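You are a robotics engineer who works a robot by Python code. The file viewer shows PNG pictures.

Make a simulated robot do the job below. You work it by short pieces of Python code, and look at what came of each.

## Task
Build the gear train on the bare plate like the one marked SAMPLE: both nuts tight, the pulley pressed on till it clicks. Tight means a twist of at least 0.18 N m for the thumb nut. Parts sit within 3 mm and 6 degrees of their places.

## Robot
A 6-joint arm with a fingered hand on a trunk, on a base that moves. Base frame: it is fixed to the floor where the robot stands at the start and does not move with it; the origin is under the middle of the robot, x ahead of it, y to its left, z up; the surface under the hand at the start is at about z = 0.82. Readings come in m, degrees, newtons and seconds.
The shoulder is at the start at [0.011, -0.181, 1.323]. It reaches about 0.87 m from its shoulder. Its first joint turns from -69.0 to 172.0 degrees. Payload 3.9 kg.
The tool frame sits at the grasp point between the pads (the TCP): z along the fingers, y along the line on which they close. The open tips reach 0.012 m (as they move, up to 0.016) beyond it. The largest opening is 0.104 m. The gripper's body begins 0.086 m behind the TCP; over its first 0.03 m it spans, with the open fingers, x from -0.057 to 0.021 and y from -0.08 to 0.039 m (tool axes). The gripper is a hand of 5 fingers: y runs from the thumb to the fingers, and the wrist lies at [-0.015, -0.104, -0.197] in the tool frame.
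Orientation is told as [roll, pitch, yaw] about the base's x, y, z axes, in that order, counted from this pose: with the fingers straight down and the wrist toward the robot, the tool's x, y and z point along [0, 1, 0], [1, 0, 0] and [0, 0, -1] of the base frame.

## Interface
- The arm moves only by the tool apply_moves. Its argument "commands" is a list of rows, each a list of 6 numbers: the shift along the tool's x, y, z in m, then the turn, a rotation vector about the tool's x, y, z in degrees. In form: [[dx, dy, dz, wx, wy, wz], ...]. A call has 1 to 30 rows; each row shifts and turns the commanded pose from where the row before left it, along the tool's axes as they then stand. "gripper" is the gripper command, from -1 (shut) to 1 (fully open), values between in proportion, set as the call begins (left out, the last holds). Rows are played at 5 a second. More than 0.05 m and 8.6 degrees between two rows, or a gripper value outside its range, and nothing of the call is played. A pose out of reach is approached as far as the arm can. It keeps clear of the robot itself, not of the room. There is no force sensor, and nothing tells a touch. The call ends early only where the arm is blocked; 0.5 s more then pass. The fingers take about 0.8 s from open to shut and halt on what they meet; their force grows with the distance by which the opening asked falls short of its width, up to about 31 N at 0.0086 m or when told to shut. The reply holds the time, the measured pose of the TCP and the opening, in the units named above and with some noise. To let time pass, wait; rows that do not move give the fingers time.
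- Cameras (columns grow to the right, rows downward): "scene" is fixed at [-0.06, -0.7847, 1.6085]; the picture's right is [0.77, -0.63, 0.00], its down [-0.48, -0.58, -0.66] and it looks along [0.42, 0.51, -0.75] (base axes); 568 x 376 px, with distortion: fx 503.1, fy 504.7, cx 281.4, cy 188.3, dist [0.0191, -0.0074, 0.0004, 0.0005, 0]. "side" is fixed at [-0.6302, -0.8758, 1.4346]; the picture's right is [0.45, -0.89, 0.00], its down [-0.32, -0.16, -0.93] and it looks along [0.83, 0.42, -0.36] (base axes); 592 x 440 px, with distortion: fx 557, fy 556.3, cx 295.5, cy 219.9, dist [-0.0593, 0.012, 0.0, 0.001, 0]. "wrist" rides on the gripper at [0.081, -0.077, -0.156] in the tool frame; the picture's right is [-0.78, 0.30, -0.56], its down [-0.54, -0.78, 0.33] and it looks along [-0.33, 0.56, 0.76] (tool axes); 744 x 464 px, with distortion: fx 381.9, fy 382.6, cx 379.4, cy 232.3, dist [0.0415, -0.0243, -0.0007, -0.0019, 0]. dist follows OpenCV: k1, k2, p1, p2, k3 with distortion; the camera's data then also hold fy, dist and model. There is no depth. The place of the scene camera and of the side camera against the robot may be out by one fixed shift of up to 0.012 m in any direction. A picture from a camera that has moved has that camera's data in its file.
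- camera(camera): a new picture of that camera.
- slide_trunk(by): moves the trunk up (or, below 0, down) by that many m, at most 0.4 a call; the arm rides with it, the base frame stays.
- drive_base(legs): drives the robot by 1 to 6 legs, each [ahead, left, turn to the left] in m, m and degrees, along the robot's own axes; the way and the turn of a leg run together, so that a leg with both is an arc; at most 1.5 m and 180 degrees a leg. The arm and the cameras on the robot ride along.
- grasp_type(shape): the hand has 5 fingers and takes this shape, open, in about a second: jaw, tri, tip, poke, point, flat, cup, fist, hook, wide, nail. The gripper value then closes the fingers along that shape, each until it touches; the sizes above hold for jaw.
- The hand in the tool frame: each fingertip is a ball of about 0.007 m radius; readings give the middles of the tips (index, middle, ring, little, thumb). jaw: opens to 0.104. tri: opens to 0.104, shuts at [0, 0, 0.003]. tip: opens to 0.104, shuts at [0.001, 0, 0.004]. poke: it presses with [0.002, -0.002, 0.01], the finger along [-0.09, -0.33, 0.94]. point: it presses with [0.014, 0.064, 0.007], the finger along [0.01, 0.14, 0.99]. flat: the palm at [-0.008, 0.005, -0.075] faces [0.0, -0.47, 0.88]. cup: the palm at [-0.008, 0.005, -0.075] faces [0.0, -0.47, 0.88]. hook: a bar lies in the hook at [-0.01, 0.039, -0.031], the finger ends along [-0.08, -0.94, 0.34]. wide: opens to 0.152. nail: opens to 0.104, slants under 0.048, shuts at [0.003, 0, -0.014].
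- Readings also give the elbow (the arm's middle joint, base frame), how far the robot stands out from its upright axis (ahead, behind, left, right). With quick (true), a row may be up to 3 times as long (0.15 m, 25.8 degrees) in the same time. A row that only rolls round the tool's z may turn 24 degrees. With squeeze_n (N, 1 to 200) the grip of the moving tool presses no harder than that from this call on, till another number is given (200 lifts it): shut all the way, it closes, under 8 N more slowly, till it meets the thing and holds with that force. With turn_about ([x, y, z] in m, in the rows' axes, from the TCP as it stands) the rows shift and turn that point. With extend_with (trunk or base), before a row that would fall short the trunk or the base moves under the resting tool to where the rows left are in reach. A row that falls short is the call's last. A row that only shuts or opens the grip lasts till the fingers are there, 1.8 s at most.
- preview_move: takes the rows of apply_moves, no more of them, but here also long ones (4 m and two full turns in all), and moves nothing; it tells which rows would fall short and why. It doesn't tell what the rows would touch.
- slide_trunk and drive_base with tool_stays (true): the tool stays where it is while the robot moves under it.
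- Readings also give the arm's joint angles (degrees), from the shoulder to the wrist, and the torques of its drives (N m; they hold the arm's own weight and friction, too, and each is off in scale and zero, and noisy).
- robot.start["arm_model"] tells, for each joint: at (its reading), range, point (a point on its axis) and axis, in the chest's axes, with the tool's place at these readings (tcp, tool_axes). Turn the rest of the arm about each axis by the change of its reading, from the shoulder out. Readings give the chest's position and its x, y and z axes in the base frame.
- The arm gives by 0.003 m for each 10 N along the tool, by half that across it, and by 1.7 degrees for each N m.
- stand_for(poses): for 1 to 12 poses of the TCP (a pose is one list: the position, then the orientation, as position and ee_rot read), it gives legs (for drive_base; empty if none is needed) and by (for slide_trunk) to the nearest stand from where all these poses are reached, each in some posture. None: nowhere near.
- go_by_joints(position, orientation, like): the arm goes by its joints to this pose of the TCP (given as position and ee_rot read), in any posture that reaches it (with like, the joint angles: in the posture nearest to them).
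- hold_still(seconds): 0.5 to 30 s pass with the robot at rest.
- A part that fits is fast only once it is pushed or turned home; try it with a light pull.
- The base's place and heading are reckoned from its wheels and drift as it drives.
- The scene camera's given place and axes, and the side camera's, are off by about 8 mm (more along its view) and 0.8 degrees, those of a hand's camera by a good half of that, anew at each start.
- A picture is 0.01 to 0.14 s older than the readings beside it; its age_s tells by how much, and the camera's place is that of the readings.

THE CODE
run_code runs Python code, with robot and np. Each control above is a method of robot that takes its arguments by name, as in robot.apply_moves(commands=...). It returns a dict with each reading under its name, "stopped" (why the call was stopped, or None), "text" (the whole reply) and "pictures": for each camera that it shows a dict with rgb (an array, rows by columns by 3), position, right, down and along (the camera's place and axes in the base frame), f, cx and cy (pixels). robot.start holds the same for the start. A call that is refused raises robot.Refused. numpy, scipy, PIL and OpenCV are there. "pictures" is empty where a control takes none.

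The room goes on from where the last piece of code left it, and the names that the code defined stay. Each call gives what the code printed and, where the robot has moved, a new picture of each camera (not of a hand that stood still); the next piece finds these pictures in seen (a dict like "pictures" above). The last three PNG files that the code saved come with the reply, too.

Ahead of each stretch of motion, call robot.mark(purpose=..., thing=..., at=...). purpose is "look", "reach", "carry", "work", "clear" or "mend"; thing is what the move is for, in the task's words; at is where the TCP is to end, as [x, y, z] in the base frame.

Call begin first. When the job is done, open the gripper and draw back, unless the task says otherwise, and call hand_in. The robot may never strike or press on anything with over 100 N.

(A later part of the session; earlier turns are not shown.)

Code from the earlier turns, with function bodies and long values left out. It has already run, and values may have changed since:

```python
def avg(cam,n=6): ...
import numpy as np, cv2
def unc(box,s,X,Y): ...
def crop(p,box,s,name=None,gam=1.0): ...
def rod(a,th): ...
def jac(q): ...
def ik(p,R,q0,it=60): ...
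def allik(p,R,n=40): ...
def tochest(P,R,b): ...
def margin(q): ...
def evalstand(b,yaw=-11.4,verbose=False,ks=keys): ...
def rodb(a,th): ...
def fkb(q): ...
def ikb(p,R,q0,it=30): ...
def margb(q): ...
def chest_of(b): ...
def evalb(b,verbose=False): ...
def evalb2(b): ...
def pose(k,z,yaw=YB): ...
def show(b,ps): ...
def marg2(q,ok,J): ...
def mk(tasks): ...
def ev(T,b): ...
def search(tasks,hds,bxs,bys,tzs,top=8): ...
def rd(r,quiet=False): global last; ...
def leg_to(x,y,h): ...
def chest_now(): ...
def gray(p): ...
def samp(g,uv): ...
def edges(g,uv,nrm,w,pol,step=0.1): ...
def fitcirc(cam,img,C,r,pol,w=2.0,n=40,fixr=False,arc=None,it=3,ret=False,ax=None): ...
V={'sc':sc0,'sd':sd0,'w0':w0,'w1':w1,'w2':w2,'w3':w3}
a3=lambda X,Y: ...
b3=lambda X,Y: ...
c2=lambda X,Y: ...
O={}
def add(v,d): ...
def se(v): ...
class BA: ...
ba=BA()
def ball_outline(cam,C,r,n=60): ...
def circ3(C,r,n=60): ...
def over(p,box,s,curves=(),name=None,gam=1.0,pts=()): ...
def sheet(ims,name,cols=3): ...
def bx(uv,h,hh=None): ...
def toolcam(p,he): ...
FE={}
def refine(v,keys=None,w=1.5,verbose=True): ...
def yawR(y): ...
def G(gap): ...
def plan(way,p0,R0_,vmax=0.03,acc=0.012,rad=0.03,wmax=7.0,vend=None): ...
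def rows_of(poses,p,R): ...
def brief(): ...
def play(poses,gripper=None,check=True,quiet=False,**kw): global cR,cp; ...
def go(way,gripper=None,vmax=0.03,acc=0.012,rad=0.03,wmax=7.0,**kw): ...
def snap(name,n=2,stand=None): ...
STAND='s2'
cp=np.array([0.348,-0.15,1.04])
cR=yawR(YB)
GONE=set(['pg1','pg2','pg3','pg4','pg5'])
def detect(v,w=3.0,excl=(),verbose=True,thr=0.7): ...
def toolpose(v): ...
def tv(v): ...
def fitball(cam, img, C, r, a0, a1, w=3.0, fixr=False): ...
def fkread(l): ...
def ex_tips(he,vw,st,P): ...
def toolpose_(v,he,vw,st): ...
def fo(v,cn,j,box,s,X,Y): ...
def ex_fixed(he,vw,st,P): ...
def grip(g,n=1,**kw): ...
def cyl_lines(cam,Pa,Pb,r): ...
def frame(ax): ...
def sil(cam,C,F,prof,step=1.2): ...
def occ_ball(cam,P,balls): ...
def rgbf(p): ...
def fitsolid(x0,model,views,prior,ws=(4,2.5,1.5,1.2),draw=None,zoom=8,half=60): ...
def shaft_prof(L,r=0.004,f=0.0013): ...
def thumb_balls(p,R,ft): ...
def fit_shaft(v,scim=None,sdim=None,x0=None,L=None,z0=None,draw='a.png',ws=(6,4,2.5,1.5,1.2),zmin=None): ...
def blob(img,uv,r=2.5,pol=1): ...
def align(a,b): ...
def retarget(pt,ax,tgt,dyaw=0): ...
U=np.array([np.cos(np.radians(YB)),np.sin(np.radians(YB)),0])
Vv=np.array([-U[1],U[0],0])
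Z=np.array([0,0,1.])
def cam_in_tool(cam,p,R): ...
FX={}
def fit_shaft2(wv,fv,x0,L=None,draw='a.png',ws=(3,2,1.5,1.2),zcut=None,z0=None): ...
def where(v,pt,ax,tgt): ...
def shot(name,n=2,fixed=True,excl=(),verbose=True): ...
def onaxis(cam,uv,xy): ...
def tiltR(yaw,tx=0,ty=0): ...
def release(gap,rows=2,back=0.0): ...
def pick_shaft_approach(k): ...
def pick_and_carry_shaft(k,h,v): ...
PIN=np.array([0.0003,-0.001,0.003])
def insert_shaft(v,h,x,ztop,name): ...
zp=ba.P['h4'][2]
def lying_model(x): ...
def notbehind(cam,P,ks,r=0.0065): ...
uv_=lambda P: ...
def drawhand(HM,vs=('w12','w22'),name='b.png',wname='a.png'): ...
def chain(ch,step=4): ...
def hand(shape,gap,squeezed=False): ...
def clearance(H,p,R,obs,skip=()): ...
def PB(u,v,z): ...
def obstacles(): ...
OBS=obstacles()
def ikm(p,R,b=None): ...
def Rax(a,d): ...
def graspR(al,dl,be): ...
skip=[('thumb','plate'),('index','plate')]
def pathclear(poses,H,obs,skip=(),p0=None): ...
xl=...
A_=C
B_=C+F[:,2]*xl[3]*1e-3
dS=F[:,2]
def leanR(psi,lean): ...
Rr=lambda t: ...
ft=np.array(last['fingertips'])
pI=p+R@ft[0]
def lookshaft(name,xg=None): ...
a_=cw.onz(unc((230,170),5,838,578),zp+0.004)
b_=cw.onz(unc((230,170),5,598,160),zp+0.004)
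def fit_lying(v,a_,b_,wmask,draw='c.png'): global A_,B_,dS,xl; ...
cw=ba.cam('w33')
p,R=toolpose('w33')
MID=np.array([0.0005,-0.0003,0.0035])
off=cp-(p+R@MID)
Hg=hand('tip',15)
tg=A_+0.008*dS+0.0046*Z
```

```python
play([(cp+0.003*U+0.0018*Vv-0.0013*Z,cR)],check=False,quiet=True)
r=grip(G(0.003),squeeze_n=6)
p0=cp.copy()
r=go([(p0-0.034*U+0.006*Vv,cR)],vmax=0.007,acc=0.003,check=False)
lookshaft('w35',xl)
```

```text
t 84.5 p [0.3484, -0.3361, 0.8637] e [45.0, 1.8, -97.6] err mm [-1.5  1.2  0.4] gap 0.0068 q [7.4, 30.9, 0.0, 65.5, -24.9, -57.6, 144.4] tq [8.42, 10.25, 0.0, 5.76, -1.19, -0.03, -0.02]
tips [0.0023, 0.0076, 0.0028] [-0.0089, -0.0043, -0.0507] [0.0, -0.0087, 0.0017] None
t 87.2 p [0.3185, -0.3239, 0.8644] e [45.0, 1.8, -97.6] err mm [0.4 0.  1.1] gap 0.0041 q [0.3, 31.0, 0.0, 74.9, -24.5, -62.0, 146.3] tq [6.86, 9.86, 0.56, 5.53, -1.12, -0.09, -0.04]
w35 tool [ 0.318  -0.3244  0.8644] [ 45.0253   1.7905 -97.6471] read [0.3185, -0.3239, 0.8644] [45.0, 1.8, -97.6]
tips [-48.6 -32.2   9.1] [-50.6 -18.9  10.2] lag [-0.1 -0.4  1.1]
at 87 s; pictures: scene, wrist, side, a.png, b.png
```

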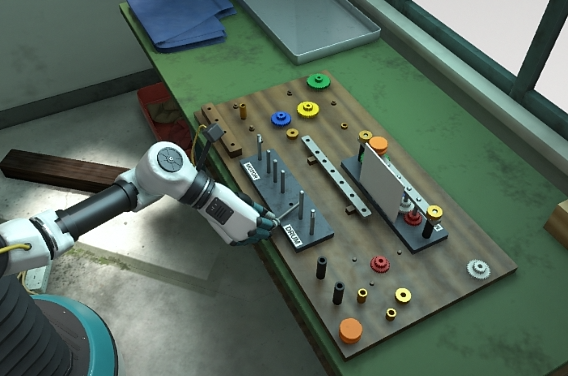

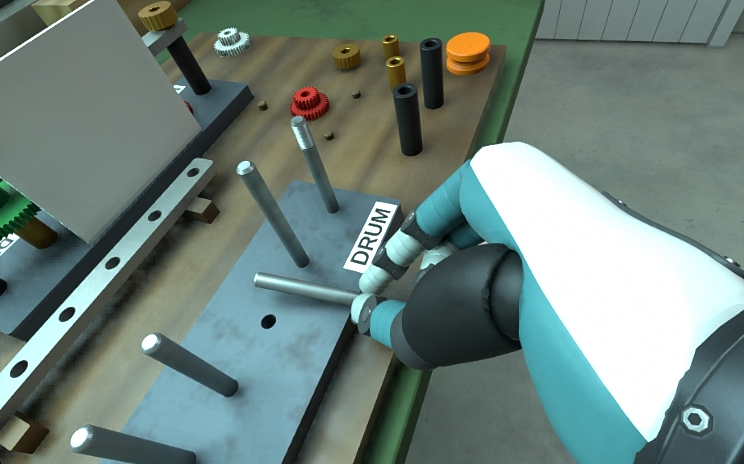

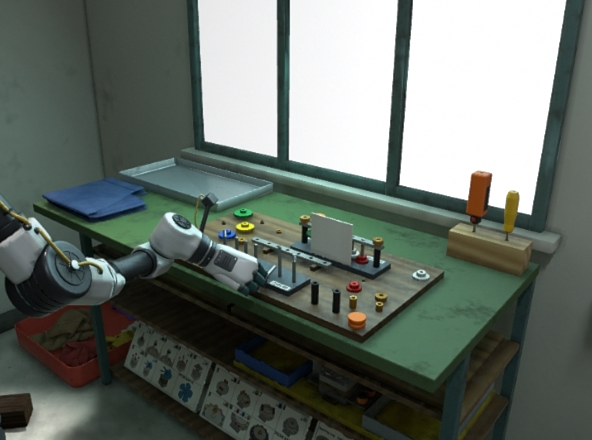

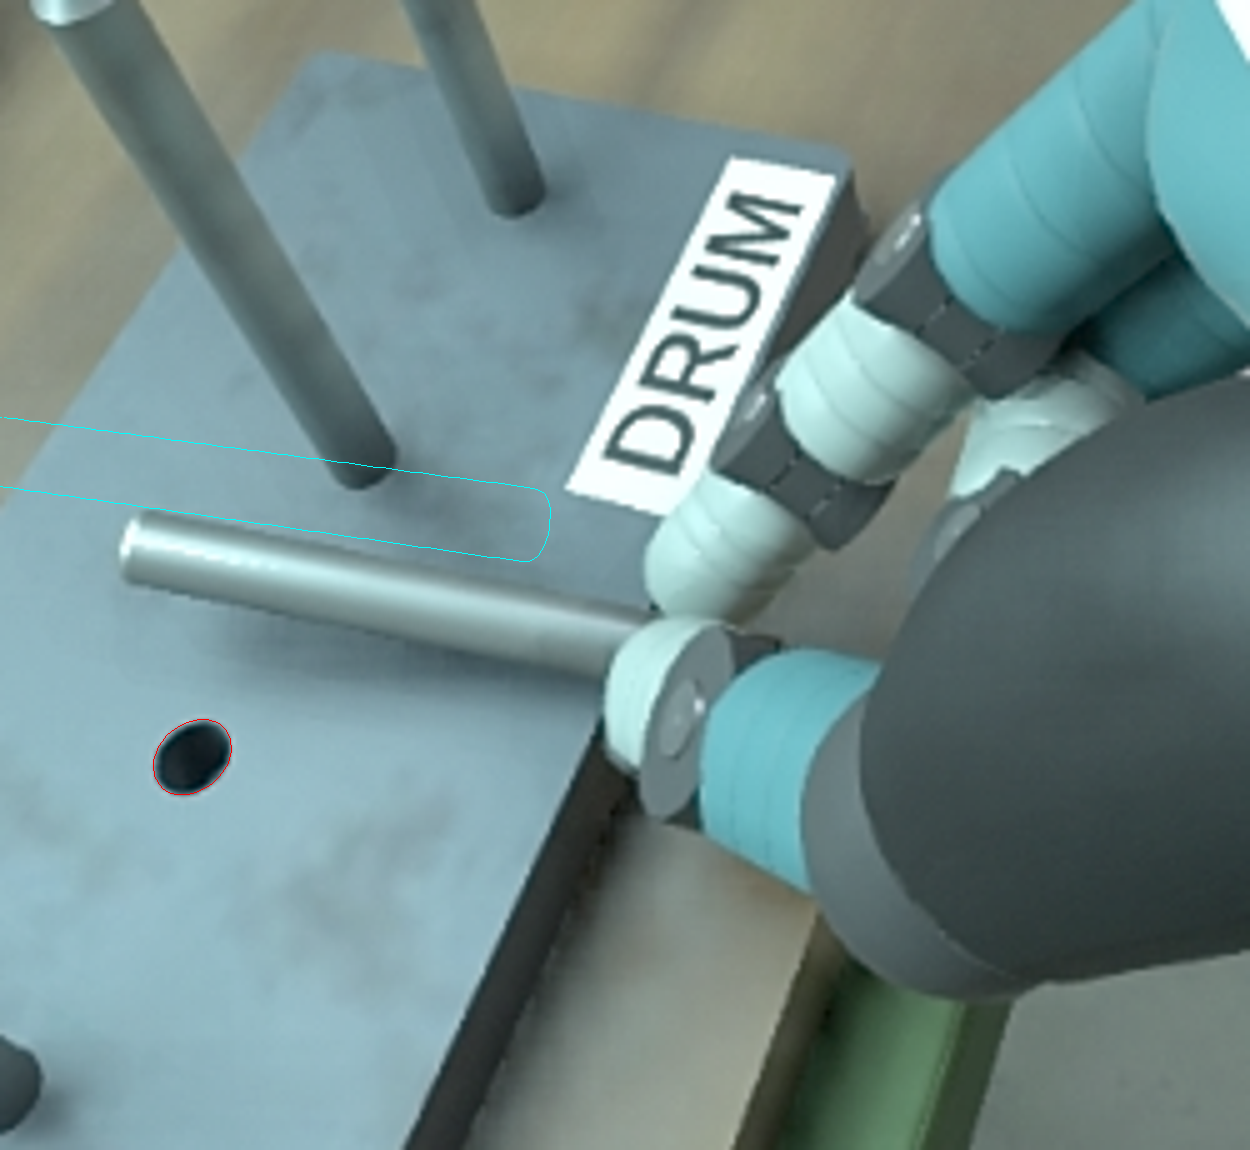

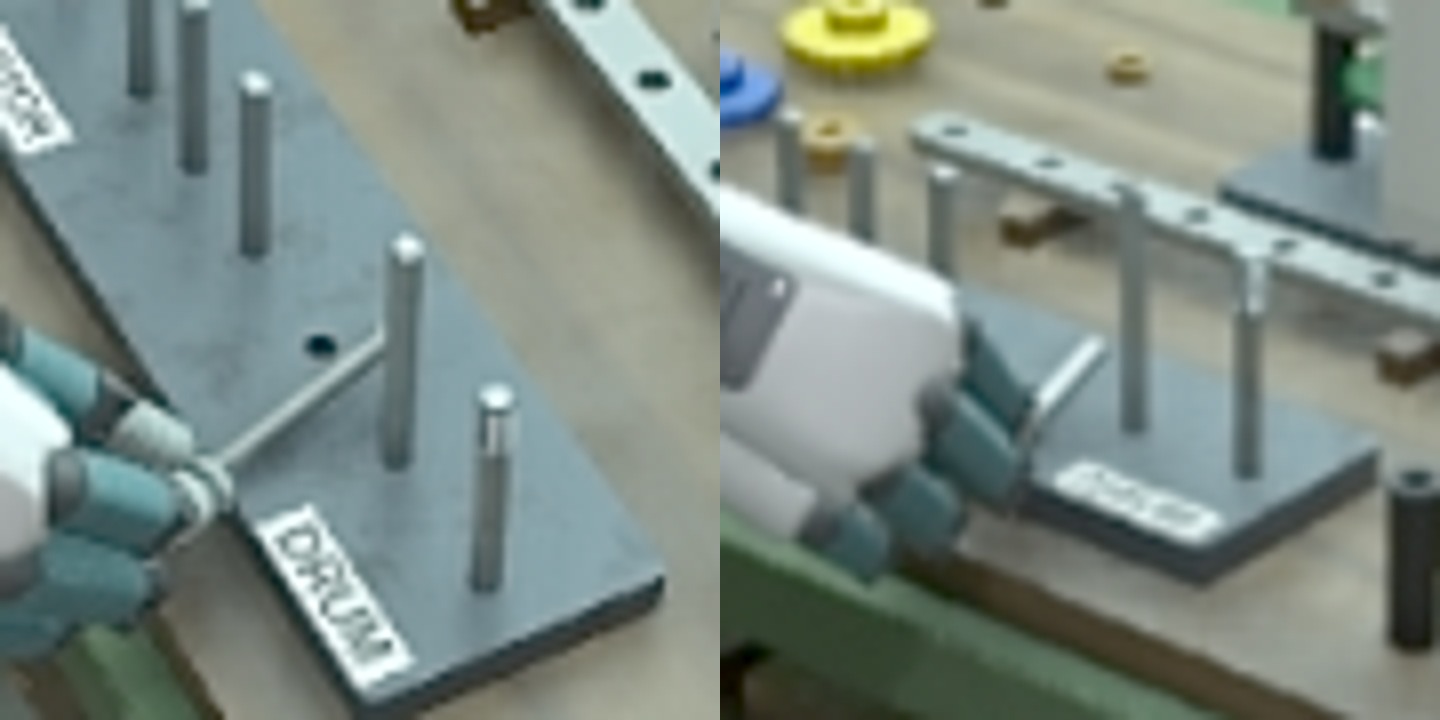

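```python
import os
from PIL import Image
for c in ['wrist','scene','side']:
    p=avg(c,3); Image.fromarray(np.clip(rgbf(p),0,255).astype(np.uint8)).resize((p['rgb'].shape[1]*2,p['rgb'].shape[0]*2),Image.LANCZOS).save({'wrist':'a','scene':'b','side':'c'}[c]+'.png')
print(last.keys()); print({k:v for k,v in last.items() if k not in('text','pictures')})
```

```text
dict_keys(['stopped', 'text', 'time_s', 'position', 'ee_rot', 'finger_gap', 'shape', 'fingertips', 'joint angles', 'joint torques', 'elbow', "joints allow a turn about the tool's z of", 'trunk travel left (down, up)', 'robot x, y, heading', 'stands out', 'chest position', 'chest axes'])
{'stopped': None, 'time_s': 87.2, 'position': [0.3185, -0.3239, 0.8644], 'ee_rot': [45.0, 1.8, -97.6], 'finger_gap': 0.0041, 'shape': 'tip', 'fingertips': [[0.0005, 0.0067, 0.0036], [-0.0084, -0.0041, -0.0498], [-0.0254, -0.0074, -0.0581], [-0.0368, -0.0077, -0.0645], [0.0004, -0.0067, 0.0025]], 'joint angles': [0.3, 31.0, 0.0, 74.9, -24.5, -62.0, 146.3], 'joint torques': [6.86, 9.86, 0.56, 5.53, -1.12, -0.09, -0.04], 'elbow': [-0.1234, -0.2106, 1.0403], "joints allow a turn about the tool's z of": [50.0, -70.0], 'trunk travel left (down, up)': [-0.425, 0.032], 'robot x, y, heading': [-0.2768, 0.1095, 18.6], 'stands out': [0.44, 0.307, 0.284, 0.631], 'chest position': [-0.3023, 0.0961, 1.3225], 'chest axes': [[0.9463, 0.3232, -0.0034], [-0.3232, 0.9463, 0.0035], [0.0043, -0.0022, 1.0]]}
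at 87 s; pictures: a.png, b.png, c.png
```

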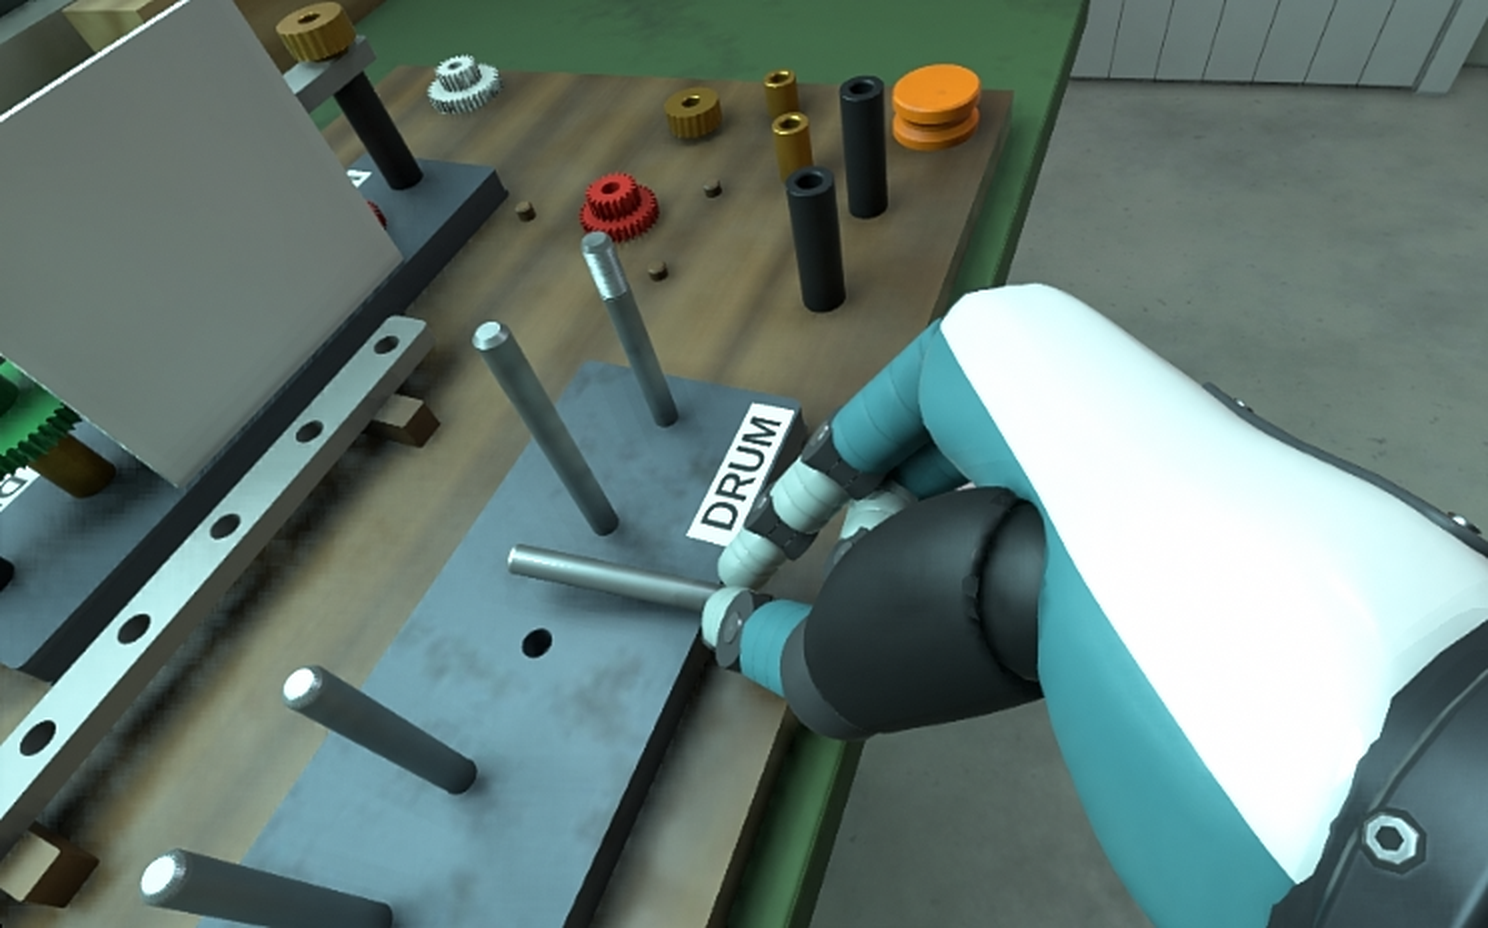

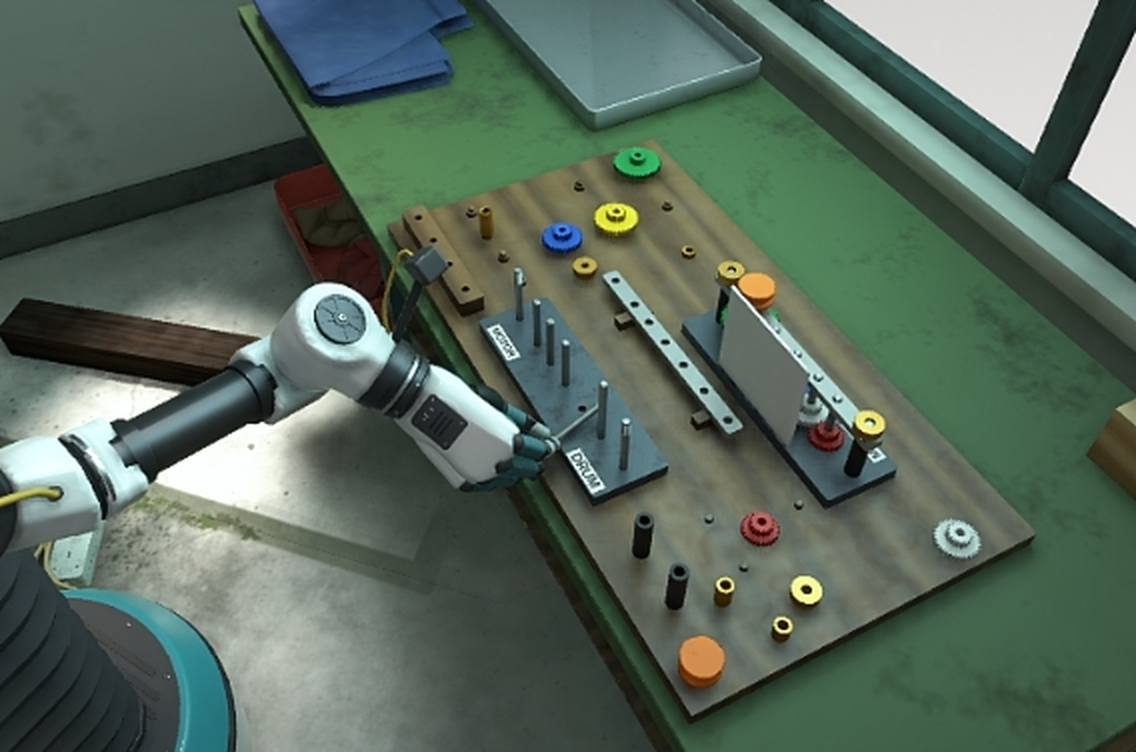

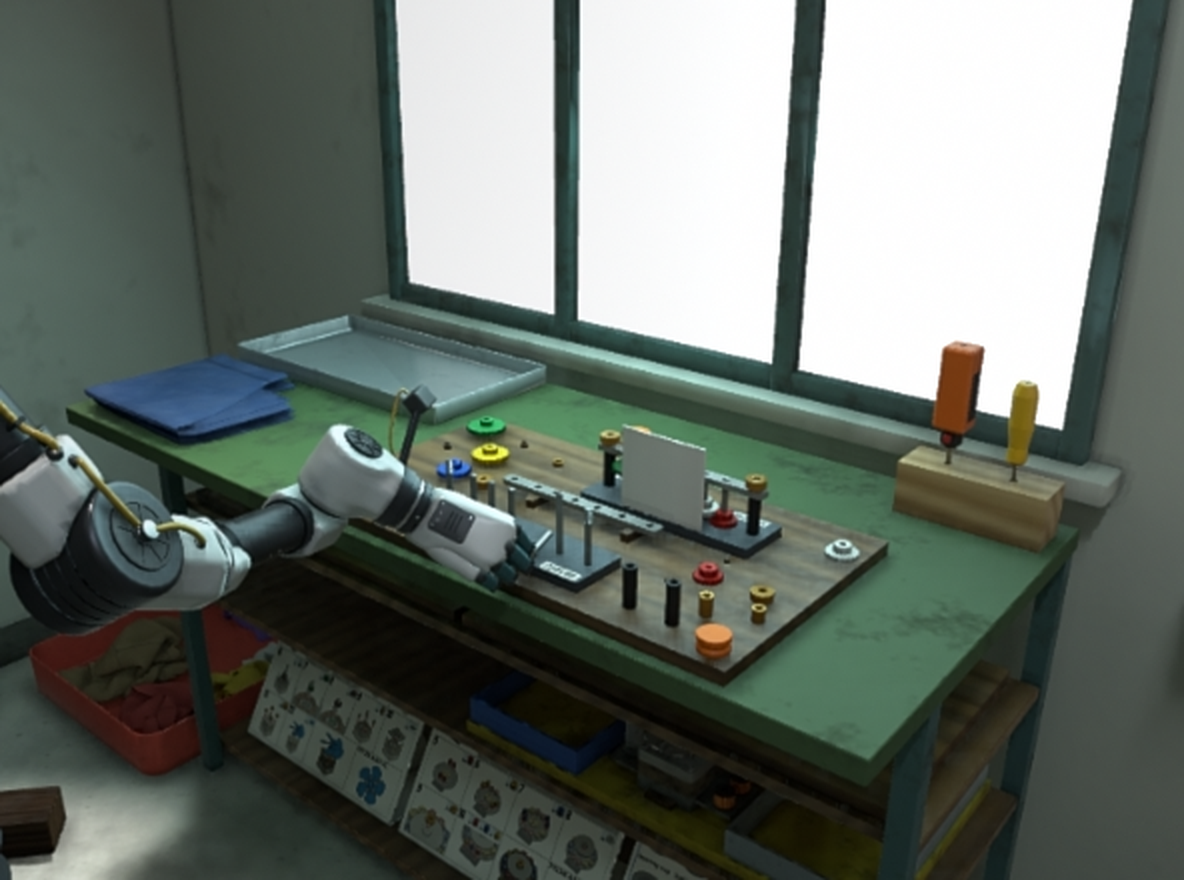

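```python
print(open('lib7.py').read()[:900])
robot.mark(purpose='mend',thing='shaft',at=[float(x) for x in cp])
r=play([(cp+np.array([0,0,0.0008]),cR),(cp+np.array([0,0,0.0008]),cR)],gripper=G(0.016))
shot('w36')
print(last['fingertips'])
sheet([over(V['w36'],(230,220,420,360),6),over(FX['w36'][0],(250,180,330,240),14)],'a.png',2)
```

```text
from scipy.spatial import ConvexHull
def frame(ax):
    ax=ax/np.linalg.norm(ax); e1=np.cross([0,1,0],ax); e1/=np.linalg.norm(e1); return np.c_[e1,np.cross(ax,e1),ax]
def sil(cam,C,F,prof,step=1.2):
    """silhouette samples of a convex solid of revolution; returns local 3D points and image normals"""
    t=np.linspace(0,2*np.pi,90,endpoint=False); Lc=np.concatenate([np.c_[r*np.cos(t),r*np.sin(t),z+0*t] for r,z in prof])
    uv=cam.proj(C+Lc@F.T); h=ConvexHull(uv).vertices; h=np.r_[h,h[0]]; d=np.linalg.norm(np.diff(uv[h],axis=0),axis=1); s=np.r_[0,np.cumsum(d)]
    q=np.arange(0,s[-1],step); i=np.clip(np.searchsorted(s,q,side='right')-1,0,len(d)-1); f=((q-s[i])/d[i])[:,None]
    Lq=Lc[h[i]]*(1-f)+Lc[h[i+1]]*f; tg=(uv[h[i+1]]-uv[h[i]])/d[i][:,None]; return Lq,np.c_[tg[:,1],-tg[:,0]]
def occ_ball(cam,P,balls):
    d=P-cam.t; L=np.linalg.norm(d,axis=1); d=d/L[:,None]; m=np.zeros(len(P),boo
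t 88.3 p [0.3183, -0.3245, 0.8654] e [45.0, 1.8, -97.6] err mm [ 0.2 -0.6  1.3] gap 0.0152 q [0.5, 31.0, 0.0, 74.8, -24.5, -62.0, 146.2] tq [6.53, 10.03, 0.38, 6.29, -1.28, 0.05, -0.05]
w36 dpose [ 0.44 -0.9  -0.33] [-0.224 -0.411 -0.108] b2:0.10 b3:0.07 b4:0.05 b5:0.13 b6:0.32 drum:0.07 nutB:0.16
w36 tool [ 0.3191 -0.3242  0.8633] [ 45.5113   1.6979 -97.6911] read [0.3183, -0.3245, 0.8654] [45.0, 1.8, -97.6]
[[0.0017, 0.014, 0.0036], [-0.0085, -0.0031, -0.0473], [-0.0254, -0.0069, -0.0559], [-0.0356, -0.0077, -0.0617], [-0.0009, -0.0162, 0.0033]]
at 88 s; pictures: scene, wrist, side
```

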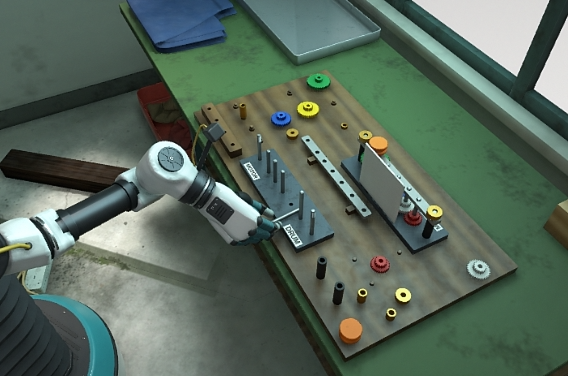

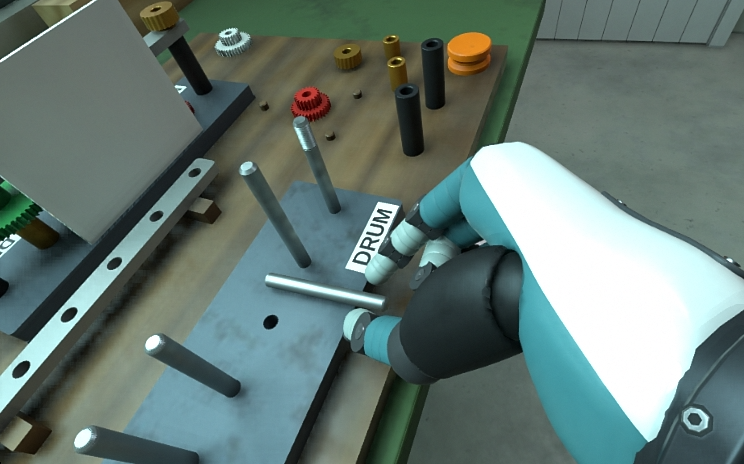

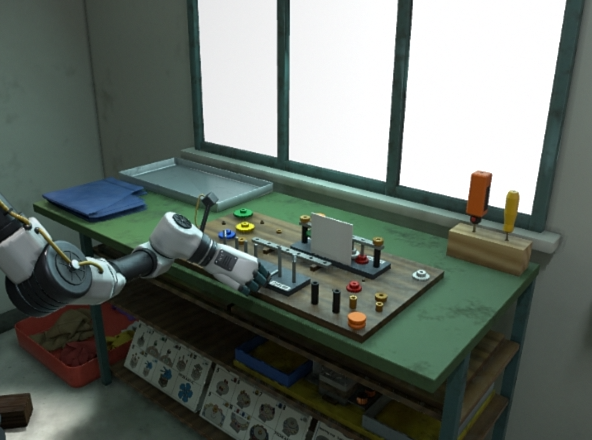

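```python
import dis
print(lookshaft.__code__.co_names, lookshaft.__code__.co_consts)
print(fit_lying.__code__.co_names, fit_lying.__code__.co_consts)
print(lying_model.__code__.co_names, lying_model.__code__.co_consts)
v='w36'; cam=ba.cam(v)
Ae=cam.onz(np.array([385.,303]),zp+0.004); Be=cam.onz(np.array([267.,280]),zp+0.004)
print(uv_(Ae),uv_(Be),np.linalg.norm(Ae-Be))
def lm(x):
    a=PB(x[0],x[1],4+x[3]); d=np.cos(np.radians(x[2]))*U+np.sin(np.radians(x[2]))*Vv
    return a,frame(d),shaft_prof(0.0694)
tp,tR=toolpose(v)
balls=[(tp+tR@np.array(f),0.0075) for f in (last['fingertips'][0],last['fingertips'][4])]
a_,b_=uv_(Ae),uv_(Be)
x,sd,res=fitsolid([a_[0],a_[1],np.degrees(np.arctan2(b_[1]-a_[1],b_[0]-a_[0])),0],lm,[(cam,V[v],lambda L,P:~occ_ball(cam,P,balls),0.3,1.0)],lambda x:np.array([x[3]/1.0]),draw='a.png',half=75,zoom=7)
print(x,sd,res)
for b,r in balls: print(uv_(b))
```

```text
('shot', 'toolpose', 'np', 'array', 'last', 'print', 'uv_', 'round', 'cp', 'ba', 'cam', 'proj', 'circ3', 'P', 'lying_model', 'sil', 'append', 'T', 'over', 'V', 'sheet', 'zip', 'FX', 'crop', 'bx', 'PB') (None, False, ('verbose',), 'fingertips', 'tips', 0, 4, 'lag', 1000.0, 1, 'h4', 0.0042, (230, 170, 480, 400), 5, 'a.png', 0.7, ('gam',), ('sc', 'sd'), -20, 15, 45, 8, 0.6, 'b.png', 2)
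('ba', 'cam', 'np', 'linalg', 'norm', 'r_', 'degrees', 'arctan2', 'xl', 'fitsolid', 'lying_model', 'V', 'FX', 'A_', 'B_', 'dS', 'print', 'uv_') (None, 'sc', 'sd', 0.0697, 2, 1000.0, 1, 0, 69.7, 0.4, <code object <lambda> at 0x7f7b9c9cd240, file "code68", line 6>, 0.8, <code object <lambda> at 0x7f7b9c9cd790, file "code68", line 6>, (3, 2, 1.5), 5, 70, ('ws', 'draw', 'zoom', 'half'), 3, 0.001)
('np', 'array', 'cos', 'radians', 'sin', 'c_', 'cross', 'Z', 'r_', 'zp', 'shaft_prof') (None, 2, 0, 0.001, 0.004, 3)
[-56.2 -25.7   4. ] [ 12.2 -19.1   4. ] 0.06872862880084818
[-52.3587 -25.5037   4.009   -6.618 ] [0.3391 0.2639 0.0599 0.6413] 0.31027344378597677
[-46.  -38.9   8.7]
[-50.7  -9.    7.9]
at 88 s; pictures: a.png
```

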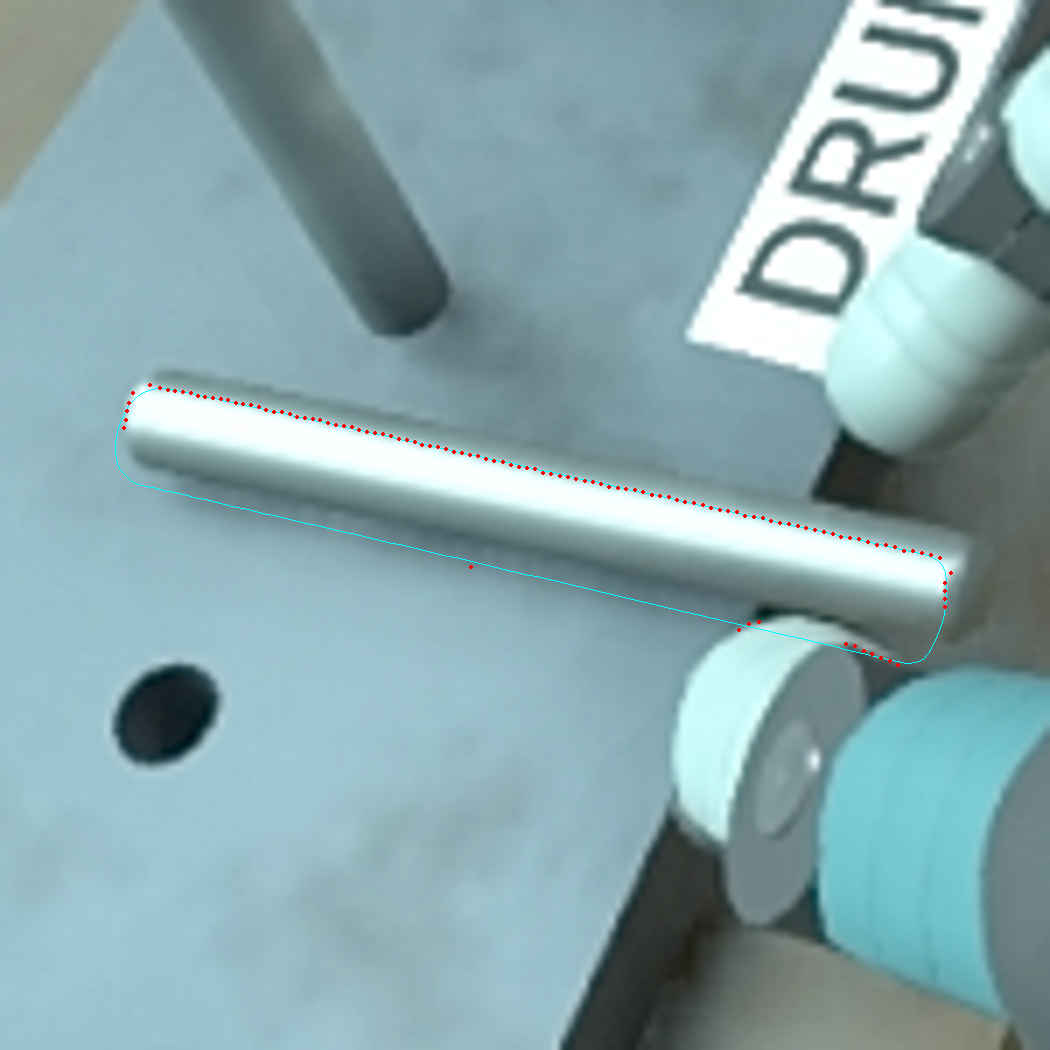

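```python
print(FE); print(GONE); print(STAND)
for k in ba.P: print(k,uv_(ba.P[k]),np.round(ba.sd[k]*1e3,2) if k in ba.sd else None, sum(1 for kk,vv in O if kk==k))
print(sorted(V.keys())); print(ba.same); print(ba.st, ba.he, zp)
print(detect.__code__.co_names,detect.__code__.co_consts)
```

```text
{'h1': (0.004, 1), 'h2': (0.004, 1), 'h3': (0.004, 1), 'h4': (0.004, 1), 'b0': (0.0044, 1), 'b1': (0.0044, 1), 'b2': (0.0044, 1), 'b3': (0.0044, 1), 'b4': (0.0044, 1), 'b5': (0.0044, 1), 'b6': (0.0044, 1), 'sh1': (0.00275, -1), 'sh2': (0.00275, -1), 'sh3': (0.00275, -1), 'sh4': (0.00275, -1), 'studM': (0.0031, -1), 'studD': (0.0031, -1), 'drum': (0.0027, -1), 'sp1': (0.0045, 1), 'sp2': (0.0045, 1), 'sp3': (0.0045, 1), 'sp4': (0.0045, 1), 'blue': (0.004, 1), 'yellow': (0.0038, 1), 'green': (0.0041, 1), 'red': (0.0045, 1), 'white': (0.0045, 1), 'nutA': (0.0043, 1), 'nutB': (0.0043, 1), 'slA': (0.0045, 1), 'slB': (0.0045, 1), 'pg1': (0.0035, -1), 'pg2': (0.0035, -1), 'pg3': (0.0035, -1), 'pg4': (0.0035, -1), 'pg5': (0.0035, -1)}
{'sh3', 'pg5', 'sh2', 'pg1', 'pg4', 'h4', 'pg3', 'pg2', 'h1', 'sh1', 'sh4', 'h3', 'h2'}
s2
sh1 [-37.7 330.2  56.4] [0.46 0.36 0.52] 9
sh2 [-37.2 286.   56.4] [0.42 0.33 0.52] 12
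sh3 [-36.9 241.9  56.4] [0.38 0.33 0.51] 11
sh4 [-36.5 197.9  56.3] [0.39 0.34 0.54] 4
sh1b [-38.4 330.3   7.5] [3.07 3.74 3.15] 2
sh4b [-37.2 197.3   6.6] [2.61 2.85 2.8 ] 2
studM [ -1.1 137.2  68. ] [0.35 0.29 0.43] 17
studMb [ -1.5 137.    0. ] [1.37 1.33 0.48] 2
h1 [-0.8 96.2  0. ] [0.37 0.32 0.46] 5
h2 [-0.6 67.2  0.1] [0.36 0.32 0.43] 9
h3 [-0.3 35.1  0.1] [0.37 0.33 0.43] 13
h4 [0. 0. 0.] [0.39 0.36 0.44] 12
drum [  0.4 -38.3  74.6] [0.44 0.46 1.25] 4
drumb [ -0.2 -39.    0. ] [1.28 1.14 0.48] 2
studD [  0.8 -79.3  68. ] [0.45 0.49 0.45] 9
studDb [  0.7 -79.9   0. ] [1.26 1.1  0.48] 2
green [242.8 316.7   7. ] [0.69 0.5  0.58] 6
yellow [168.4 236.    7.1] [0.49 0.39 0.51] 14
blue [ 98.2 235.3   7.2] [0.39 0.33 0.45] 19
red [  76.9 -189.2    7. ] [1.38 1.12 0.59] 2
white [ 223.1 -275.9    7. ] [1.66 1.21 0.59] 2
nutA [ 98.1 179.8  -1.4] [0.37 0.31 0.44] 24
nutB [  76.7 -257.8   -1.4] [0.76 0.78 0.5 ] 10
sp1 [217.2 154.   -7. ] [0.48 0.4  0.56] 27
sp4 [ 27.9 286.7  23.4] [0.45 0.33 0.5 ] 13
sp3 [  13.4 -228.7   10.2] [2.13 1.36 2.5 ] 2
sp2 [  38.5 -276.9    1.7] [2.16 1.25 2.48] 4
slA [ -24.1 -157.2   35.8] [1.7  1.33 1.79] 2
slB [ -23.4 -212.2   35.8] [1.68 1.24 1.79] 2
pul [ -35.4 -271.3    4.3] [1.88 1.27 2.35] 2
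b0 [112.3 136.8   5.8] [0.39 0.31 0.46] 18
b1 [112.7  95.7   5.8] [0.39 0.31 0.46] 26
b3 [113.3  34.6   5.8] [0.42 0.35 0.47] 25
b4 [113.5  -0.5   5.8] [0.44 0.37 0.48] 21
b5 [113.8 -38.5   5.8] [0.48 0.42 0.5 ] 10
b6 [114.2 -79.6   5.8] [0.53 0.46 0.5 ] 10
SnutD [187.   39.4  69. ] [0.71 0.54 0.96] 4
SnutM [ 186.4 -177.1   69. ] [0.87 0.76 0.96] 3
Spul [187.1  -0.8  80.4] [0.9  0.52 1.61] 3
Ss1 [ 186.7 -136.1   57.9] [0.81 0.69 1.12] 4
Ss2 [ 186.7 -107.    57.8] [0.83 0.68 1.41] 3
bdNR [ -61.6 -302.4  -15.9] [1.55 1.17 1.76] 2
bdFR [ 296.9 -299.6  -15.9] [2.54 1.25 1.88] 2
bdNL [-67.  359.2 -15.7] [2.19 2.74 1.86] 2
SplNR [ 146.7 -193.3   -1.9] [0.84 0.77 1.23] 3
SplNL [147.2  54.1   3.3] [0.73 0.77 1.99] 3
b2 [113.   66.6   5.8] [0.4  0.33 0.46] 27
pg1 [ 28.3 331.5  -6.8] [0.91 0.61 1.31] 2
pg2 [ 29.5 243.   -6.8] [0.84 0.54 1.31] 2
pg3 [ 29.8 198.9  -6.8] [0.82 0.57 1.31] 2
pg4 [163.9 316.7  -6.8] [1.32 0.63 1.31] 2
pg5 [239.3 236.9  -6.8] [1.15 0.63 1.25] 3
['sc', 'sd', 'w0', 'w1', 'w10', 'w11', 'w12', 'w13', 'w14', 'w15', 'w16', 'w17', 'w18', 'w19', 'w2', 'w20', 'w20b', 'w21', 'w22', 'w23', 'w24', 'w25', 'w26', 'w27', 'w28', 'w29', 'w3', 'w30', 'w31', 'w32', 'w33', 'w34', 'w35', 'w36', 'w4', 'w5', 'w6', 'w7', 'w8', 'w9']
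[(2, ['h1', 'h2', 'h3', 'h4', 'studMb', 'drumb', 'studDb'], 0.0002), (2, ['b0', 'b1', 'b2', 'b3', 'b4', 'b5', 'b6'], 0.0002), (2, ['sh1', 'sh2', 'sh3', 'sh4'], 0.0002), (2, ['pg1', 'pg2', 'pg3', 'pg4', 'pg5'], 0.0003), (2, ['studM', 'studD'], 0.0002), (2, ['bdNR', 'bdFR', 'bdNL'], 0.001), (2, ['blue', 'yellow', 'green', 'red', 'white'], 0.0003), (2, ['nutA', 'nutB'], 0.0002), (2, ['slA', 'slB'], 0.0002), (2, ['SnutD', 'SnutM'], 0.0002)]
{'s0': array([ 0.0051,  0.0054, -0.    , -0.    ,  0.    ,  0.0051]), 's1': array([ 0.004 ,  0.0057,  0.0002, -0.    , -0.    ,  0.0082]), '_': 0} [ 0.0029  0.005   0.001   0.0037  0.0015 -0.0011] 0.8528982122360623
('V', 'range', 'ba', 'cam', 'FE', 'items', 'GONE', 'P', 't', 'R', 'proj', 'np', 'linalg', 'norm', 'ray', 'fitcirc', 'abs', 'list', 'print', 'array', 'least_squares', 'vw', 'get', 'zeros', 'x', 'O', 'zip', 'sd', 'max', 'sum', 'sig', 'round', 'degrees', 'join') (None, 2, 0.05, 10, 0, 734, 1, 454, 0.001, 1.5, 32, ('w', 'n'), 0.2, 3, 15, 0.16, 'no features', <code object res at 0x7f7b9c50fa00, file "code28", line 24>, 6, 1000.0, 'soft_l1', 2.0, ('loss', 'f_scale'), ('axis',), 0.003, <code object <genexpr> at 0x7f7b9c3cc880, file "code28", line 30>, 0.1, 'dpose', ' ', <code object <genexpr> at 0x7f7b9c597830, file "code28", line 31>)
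at 88 s; pictures: none, as the robot has not moved
```

```python
GONE.discard('h4')
man={'red':(609,188),'white':(460,63),'sp2':(780,76),'sp3':(791,121),'slA':(811,180),'slB':(862,86),'studD':(596,241),'h4':(537,643)}
v='w35'
for k,uv in man.items():
    cam=ba.cam(v); C=cam.onz(np.array(uv)/2-0.25,ba.P[k][2]); o=fitcirc(cam,V[v],C,FE[k][0],FE[k][1],w=1.5,n=32)
    print(k,np.round(cam.proj(ba.P[k]),1),np.array(uv)/2-.25, None if o is None else (np.round(o[0],2),round(o[1]*1e3,2),round(o[2],2),round(o[3],1)))
    if o is not None and k!='studD': O[(k,v)]=o[0]; ba.sig[(k,v)]=0.25
ba.solve(3)
for v in ['w30','w31','w32','w33','w34','w35','w36']: detect(v)
ba.solve(7)
for k in ['red','white','sp2','sp3','slA','slB','nutB','drum','studD','h4']: print(k,uv_(ba.P[k]),np.round(ba.sd[k]*1e3,2))
tv('w36')
```

```text
red [307.8  85.9] [304.25  93.75] (array([304.82,  93.55]), np.float64(3.87), 0.09, 42.4)
white [228.7  25.9] [229.75  31.25] (array([226.95,  32.37]), np.float64(3.71), 0.09, 72.9)
sp2 [389.5  38.3] [389.75  37.75] (array([388.85,  38.94]), np.float64(4.1), 0.24, 41.3)
sp3 [395.2  60.5] [395.25  60.25] (array([394.23,  61.81]), np.float64(4.16), 0.36, 45.0)
slA [405.1  88.1] [405.25  89.75] (array([404.19,  90.32]), np.float64(4.07), 0.19, 22.1)
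slB [430.4  41.8] [430.75  42.75] (array([430.12,  43.71]), np.float64(3.91), 0.13, 20.7)
studD [296.5 118.9] [297.75 120.25] (array([297.04, 119.98]), np.float64(3.64), 0.43, 22.9)
h4 [268.1 320.9] [268.25 321.25] (array([268.07, 321.1 ]), np.float64(4.01), 0.1, 76.3)
he [2.38  4.99  1.32  0.198 0.1   0.025] +- [0.21  0.21  0.37  0.04  0.043 0.05 ]
stand s0 [ 4.43   5.84  -0.09  -0.002  0.004  0.276]
stand s1 [3.57  6.13  0.11  0.002 0.    0.478]
w7 [ 0.19  -1.04  -0.58   0.017  0.025  0.09 ] n 8 med 0.06 []
w8 [ 0.53   0.38  -0.8    0.046  0.052  0.047] n 8 med 0.04 []
w9 [ 0.22   0.84  -0.07  -0.088 -0.013  0.025] n 8 med 0.05 []
w30 dpose [-1.29 -0.45  1.2 ] [0.019 0.093 0.061] h4:0.04 b1:0.11 b2:0.06 b3:0.03 b4:0.06 nutB:0.01
w31 dpose [ 0.77 -0.42 -0.13] [ 0.033 -0.067 -0.028] b1:0.09 b2:0.05 b3:0.04 b4:0.10 b5:0.07 b6:0.03 studD:0.21 drum:0.25 sp3:0.32 red:2.44 nutB:0.02 slB:0.20
w32 dpose [ 0.23 -0.52  0.39] [-0.138  0.048 -0.121] b1:0.05 b2:0.01 b3:0.04 b4:0.05 b5:0.04 b6:0.07 red:2.06 slA:0.16 slB:0.16
w33 dpose [-0.54  0.73  0.45] [-0.074 -0.019 -0.06 ] h4:0.13 b1:0.07 b2:0.04 b3:0.10 b4:0.02 b5:0.08 b6:0.10 studD:0.10 drum:0.39 sp2:0.13 sp3:0.17 red:1.49 nutB:0.19 slA:0.21 slB:0.37
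w34 dpose [ 1.02 -0.33 -0.45] [-0.096 -0.035  0.011] h4:0.15 b2:0.04 b3:0.04 b4:0.12 b5:0.05 b6:0.07 studD:0.15 drum:0.37 sp2:0.21 red:1.02 nutB:0.09 slB:0.30
w35 dpose [ 0.73  0.16 -0.15] [ 0.031 -0.062 -0.028] h4:0.12 b2:0.08 b3:0.05 b4:0.02 b5:0.05 b6:0.06 studD:0.17 drum:0.39 red:0.03 nutB:0.14 slA:0.11 slB:0.10
w36 dpose [-0.23 -0.35  0.44] [-0.075  0.031 -0.023] h4:0.16 b2:0.06 b3:0.03 b4:0.01 b5:0.03 b6:0.16 studD:0.13 drum:0.34 red:0.10 nutB:0.09 slA:0.20 slB:0.13
he [2.36  5.08  1.33  0.218 0.101 0.033] +- [0.18  0.2   0.37  0.038 0.037 0.049]
stand s0 [ 4.43   5.8   -0.08  -0.002  0.004  0.274]
stand s1 [3.61  6.06  0.11  0.002 0.001 0.479]
w36 [-0.2   -0.4    0.45  -0.028  0.041 -0.012] n 12 med 0.04 []
w4 [-0.01   0.61   0.21   0.007  0.041  0.048] n 11 med 0.07 []
w5 [ 0.45   0.2   -0.34   0.008  0.081  0.049] n 7 med 0.05 []
w6 [ 0.14   0.05  -0.37   0.005 -0.077  0.028] n 8 med 0.07 []
w7 [ 0.2   -1.04  -0.58   0.017  0.025  0.088] n 8 med 0.06 []
w8 [ 0.55   0.38  -0.81   0.049  0.05   0.046] n 8 med 0.04 []
w9 [ 0.23   0.85  -0.07  -0.086 -0.015  0.023] n 8 med 0.05 []
red [  73.8 -178.6    6.7] [0.5  0.76 0.52]
white [ 222.4 -276.1    6.7] [1.52 1.12 0.52]
sp2 [  38.8 -276.4    0.6] [0.41 0.86 0.53]
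sp3 [  13.9 -227.9    8.8] [0.37 0.83 0.55]
slA [ -23.7 -156.3   34. ] [0.29 0.58 0.44]
slB [ -23.3 -211.3   34. ] [0.31 0.68 0.43]
nutB [  76.4 -257.3   -2. ] [0.4  0.61 0.38]
drum [  0.3 -38.1  75.5] [0.26 0.29 0.34]
studD [  0.7 -79.1  67.4] [0.27 0.33 0.34]
h4 [ 0.   0.  -0.5] [0.23 0.23 0.35]
w36 tool [ 0.3184 -0.3237  0.8641] [ 45.0374   1.8318 -97.6093] read [0.3183, -0.3245, 0.8654] [45.0, 1.8, -97.6]
at 88 s; pictures: none, as the robot has not moved
```

```python
zp=float(np.mean([ba.P[k][2] for k in ['h1','h2','h3','h4']])); print(zp, uv_(ba.P['h4']), PB(0,0,0), ba.P['h4'])
v='w36'; cam=ba.cam(v); tp,tR=toolpose(v)
balls=[(tp+tR@np.array(f),0.0075) for f in (last['fingertips'][0],last['fingertips'][4])]
for b,r in balls: print(uv_(b))
box=(255,245,405,345); s=8
Ae=cam.onz(np.array([386.5,303.5]),zp+0.004); Be=cam.onz(np.array([266.,279.8]),zp+0.004); a_,b_=uv_(Ae),uv_(Be); print(a_,b_,np.linalg.norm(a_-b_))
x=[a_[0],a_[1],np.degrees(np.arctan2(b_[1]-a_[1],b_[0]-a_[0])),0]
C,F,pf=lm(x); Lq,nr=sil(cam,C,F,pf); uv=cam.proj(C+Lq@F.T)
over(V[v],box,s,[(np.r_[uv,uv[:1]],'red')]+[(ball_outline(cam,b,0.007),'yellow') for b,r in balls],'a.png',gam=0.8); print(x)
```

```text
0.8524894898601629 [ 0.   0.  -0.1] [ 0.3742 -0.3098  0.8524] [ 0.3742 -0.3098  0.8524]
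[-46.4 -39.3   9.8]
[-51.1  -9.4   9.1]
[-56.5 -26.4   4. ] [ 13.4 -19.5   4. ] 70.23973234573151
[np.float64(-56.5), np.float64(-26.4), np.float64(5.6375428844598865), 0]
at 88 s; pictures: a.png
```

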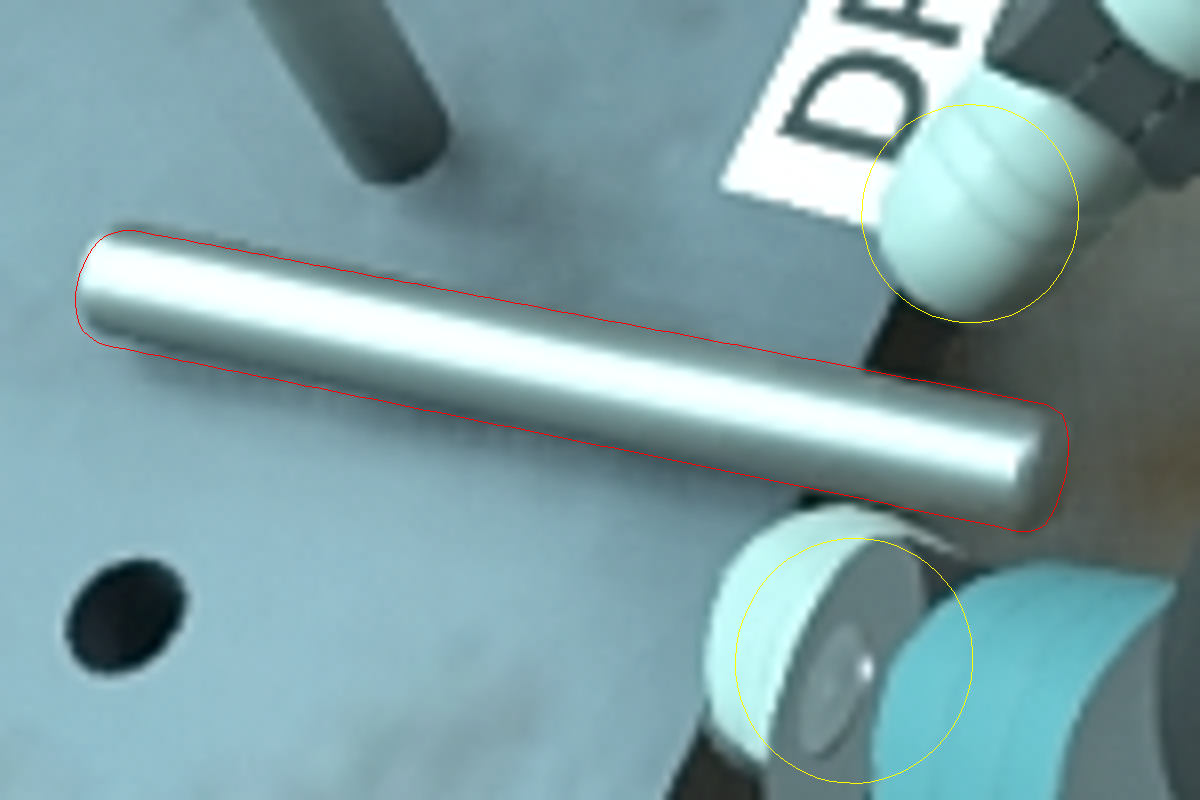

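```python
print(PIN)
OBS=obstacles(); print(list(OBS))
dS=np.cos(np.radians(5.6))*U+np.sin(np.radians(5.6))*Vv; A_=PB(-56.5,-26.6,4)
tgt=A_+0.008*dS
off=tp-cp; print('off',off*1e3)
pn=tgt-tR@PIN-off
print('move',(pn-cp)*1e3, 'pinch axis . shaft',tR[:,1]@dS, tR[2,1])
print(clearance(hand('tip',15),pn+off,tR,OBS)[:6]); print(ikm(pn,cR))
```

```text
[ 0.0003 -0.001   0.003 ]
['studM', 'h1', 'h2', 'h3', 'drum', 'studD', 'plate', 'board', 'bridge', 'screen', 'sample', 'splate', 'slA', 'slB', 'rack']
off [ 0.3553  0.27   -0.0194]
move [ 0.2834 -1.4016 -5.7815] pinch axis . shaft -0.008011503310749688 -0.031965546966241355
[(0.5973298117239292, 'index', 'plate'), (3.5787427977625375, 'thumb', 'plate'), (10.872515307321631, 'thumb', 'board'), (11.02525932941676, 'index', 'board'), (14.900790276764587, 'ring', 'board'), (23.729269107791843, 'middle', 'board')]
(np.float64(25.12614171343023), array([  0.3916,  30.2907,  73.1548, -24.9358, -60.4741, 146.8739]))
at 88 s; pictures: none, as the robot has not moved
```

```python
RB=np.c_[U,Vv,Z]
_obst0=obstacles
def obstacles2():
    o=_obst0(); o['bench']=('box',PB(-91+400,0,-31-20),RB,np.array([0.4,0.8,0.02])); return o
OBS=obstacles2(); print(clearance(hand('tip',15),pn+off,tR,OBS)[:5])
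robot.mark(purpose='mend',thing='shaft',at=[float(x) for x in pn])
r=go([(pn-0.0004*U,cR)],vmax=0.004,acc=0.004)
def tips(v):
    tp,tR=toolpose(v); f=V[v]['rd']['fingertips']; return [tp+tR@np.array(f[i]) for i in (0,4)]
shot('w37')
v='w37'; cam=ba.cam(v); tp,tR=toolpose(v); print([uv_(t) for t in tips(v)],'PIN',uv_(tp+tR@PIN))
C,F,pf=lm([-56.5,-26.6,5.6,0]); Lq,nr=sil(cam,C,F,pf); uv=cam.proj(C+Lq@F.T)
over(V[v],(255,235,405,335),8,[(np.r_[uv,uv[:1]],'red')]+[(ball_outline(cam,b,0.007),'yellow') for b in tips(v)],'a.png',gam=0.8)
```

```text
[(0.5973298117239292, 'index', 'plate'), (3.5787427977625375, 'thumb', 'plate'), (10.872515307321631, 'thumb', 'board'), (11.02525932941676, 'index', 'board'), (14.900790276764587, 'ring', 'board')]
t 89.1 p [0.3178, -0.3255, 0.8592] e [45.0, 1.8, -97.6] err mm [-0.2 -0.3  0.9] gap 0.0153 q [0.6, 30.7, 0.0, 73.6, -25.0, -61.0, 146.7] tq [6.31, 9.76, 0.38, 5.53, -1.24, 0.04, 0.0]
w37 dpose [ 0.45  0.38 -0.27] [-0.025  0.073 -0.02 ] h4:0.09 b3:0.05 b4:0.10 b5:0.06 b6:0.05 studD:0.01 drum:0.04 red:0.18 nutB:0.07 slB:0.06
w37 tool [ 0.318  -0.3251  0.8591] [ 45.0771   1.7606 -97.5986] read [0.3178, -0.3255, 0.8592] [45.0, 1.8, -97.6]
[array([-46.5, -40.8,   4.8]), array([-51.2, -10.9,   4.1])] PIN [-49.2 -26.    4.7]
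at 89 s; pictures: scene, wrist, side, a.png
```

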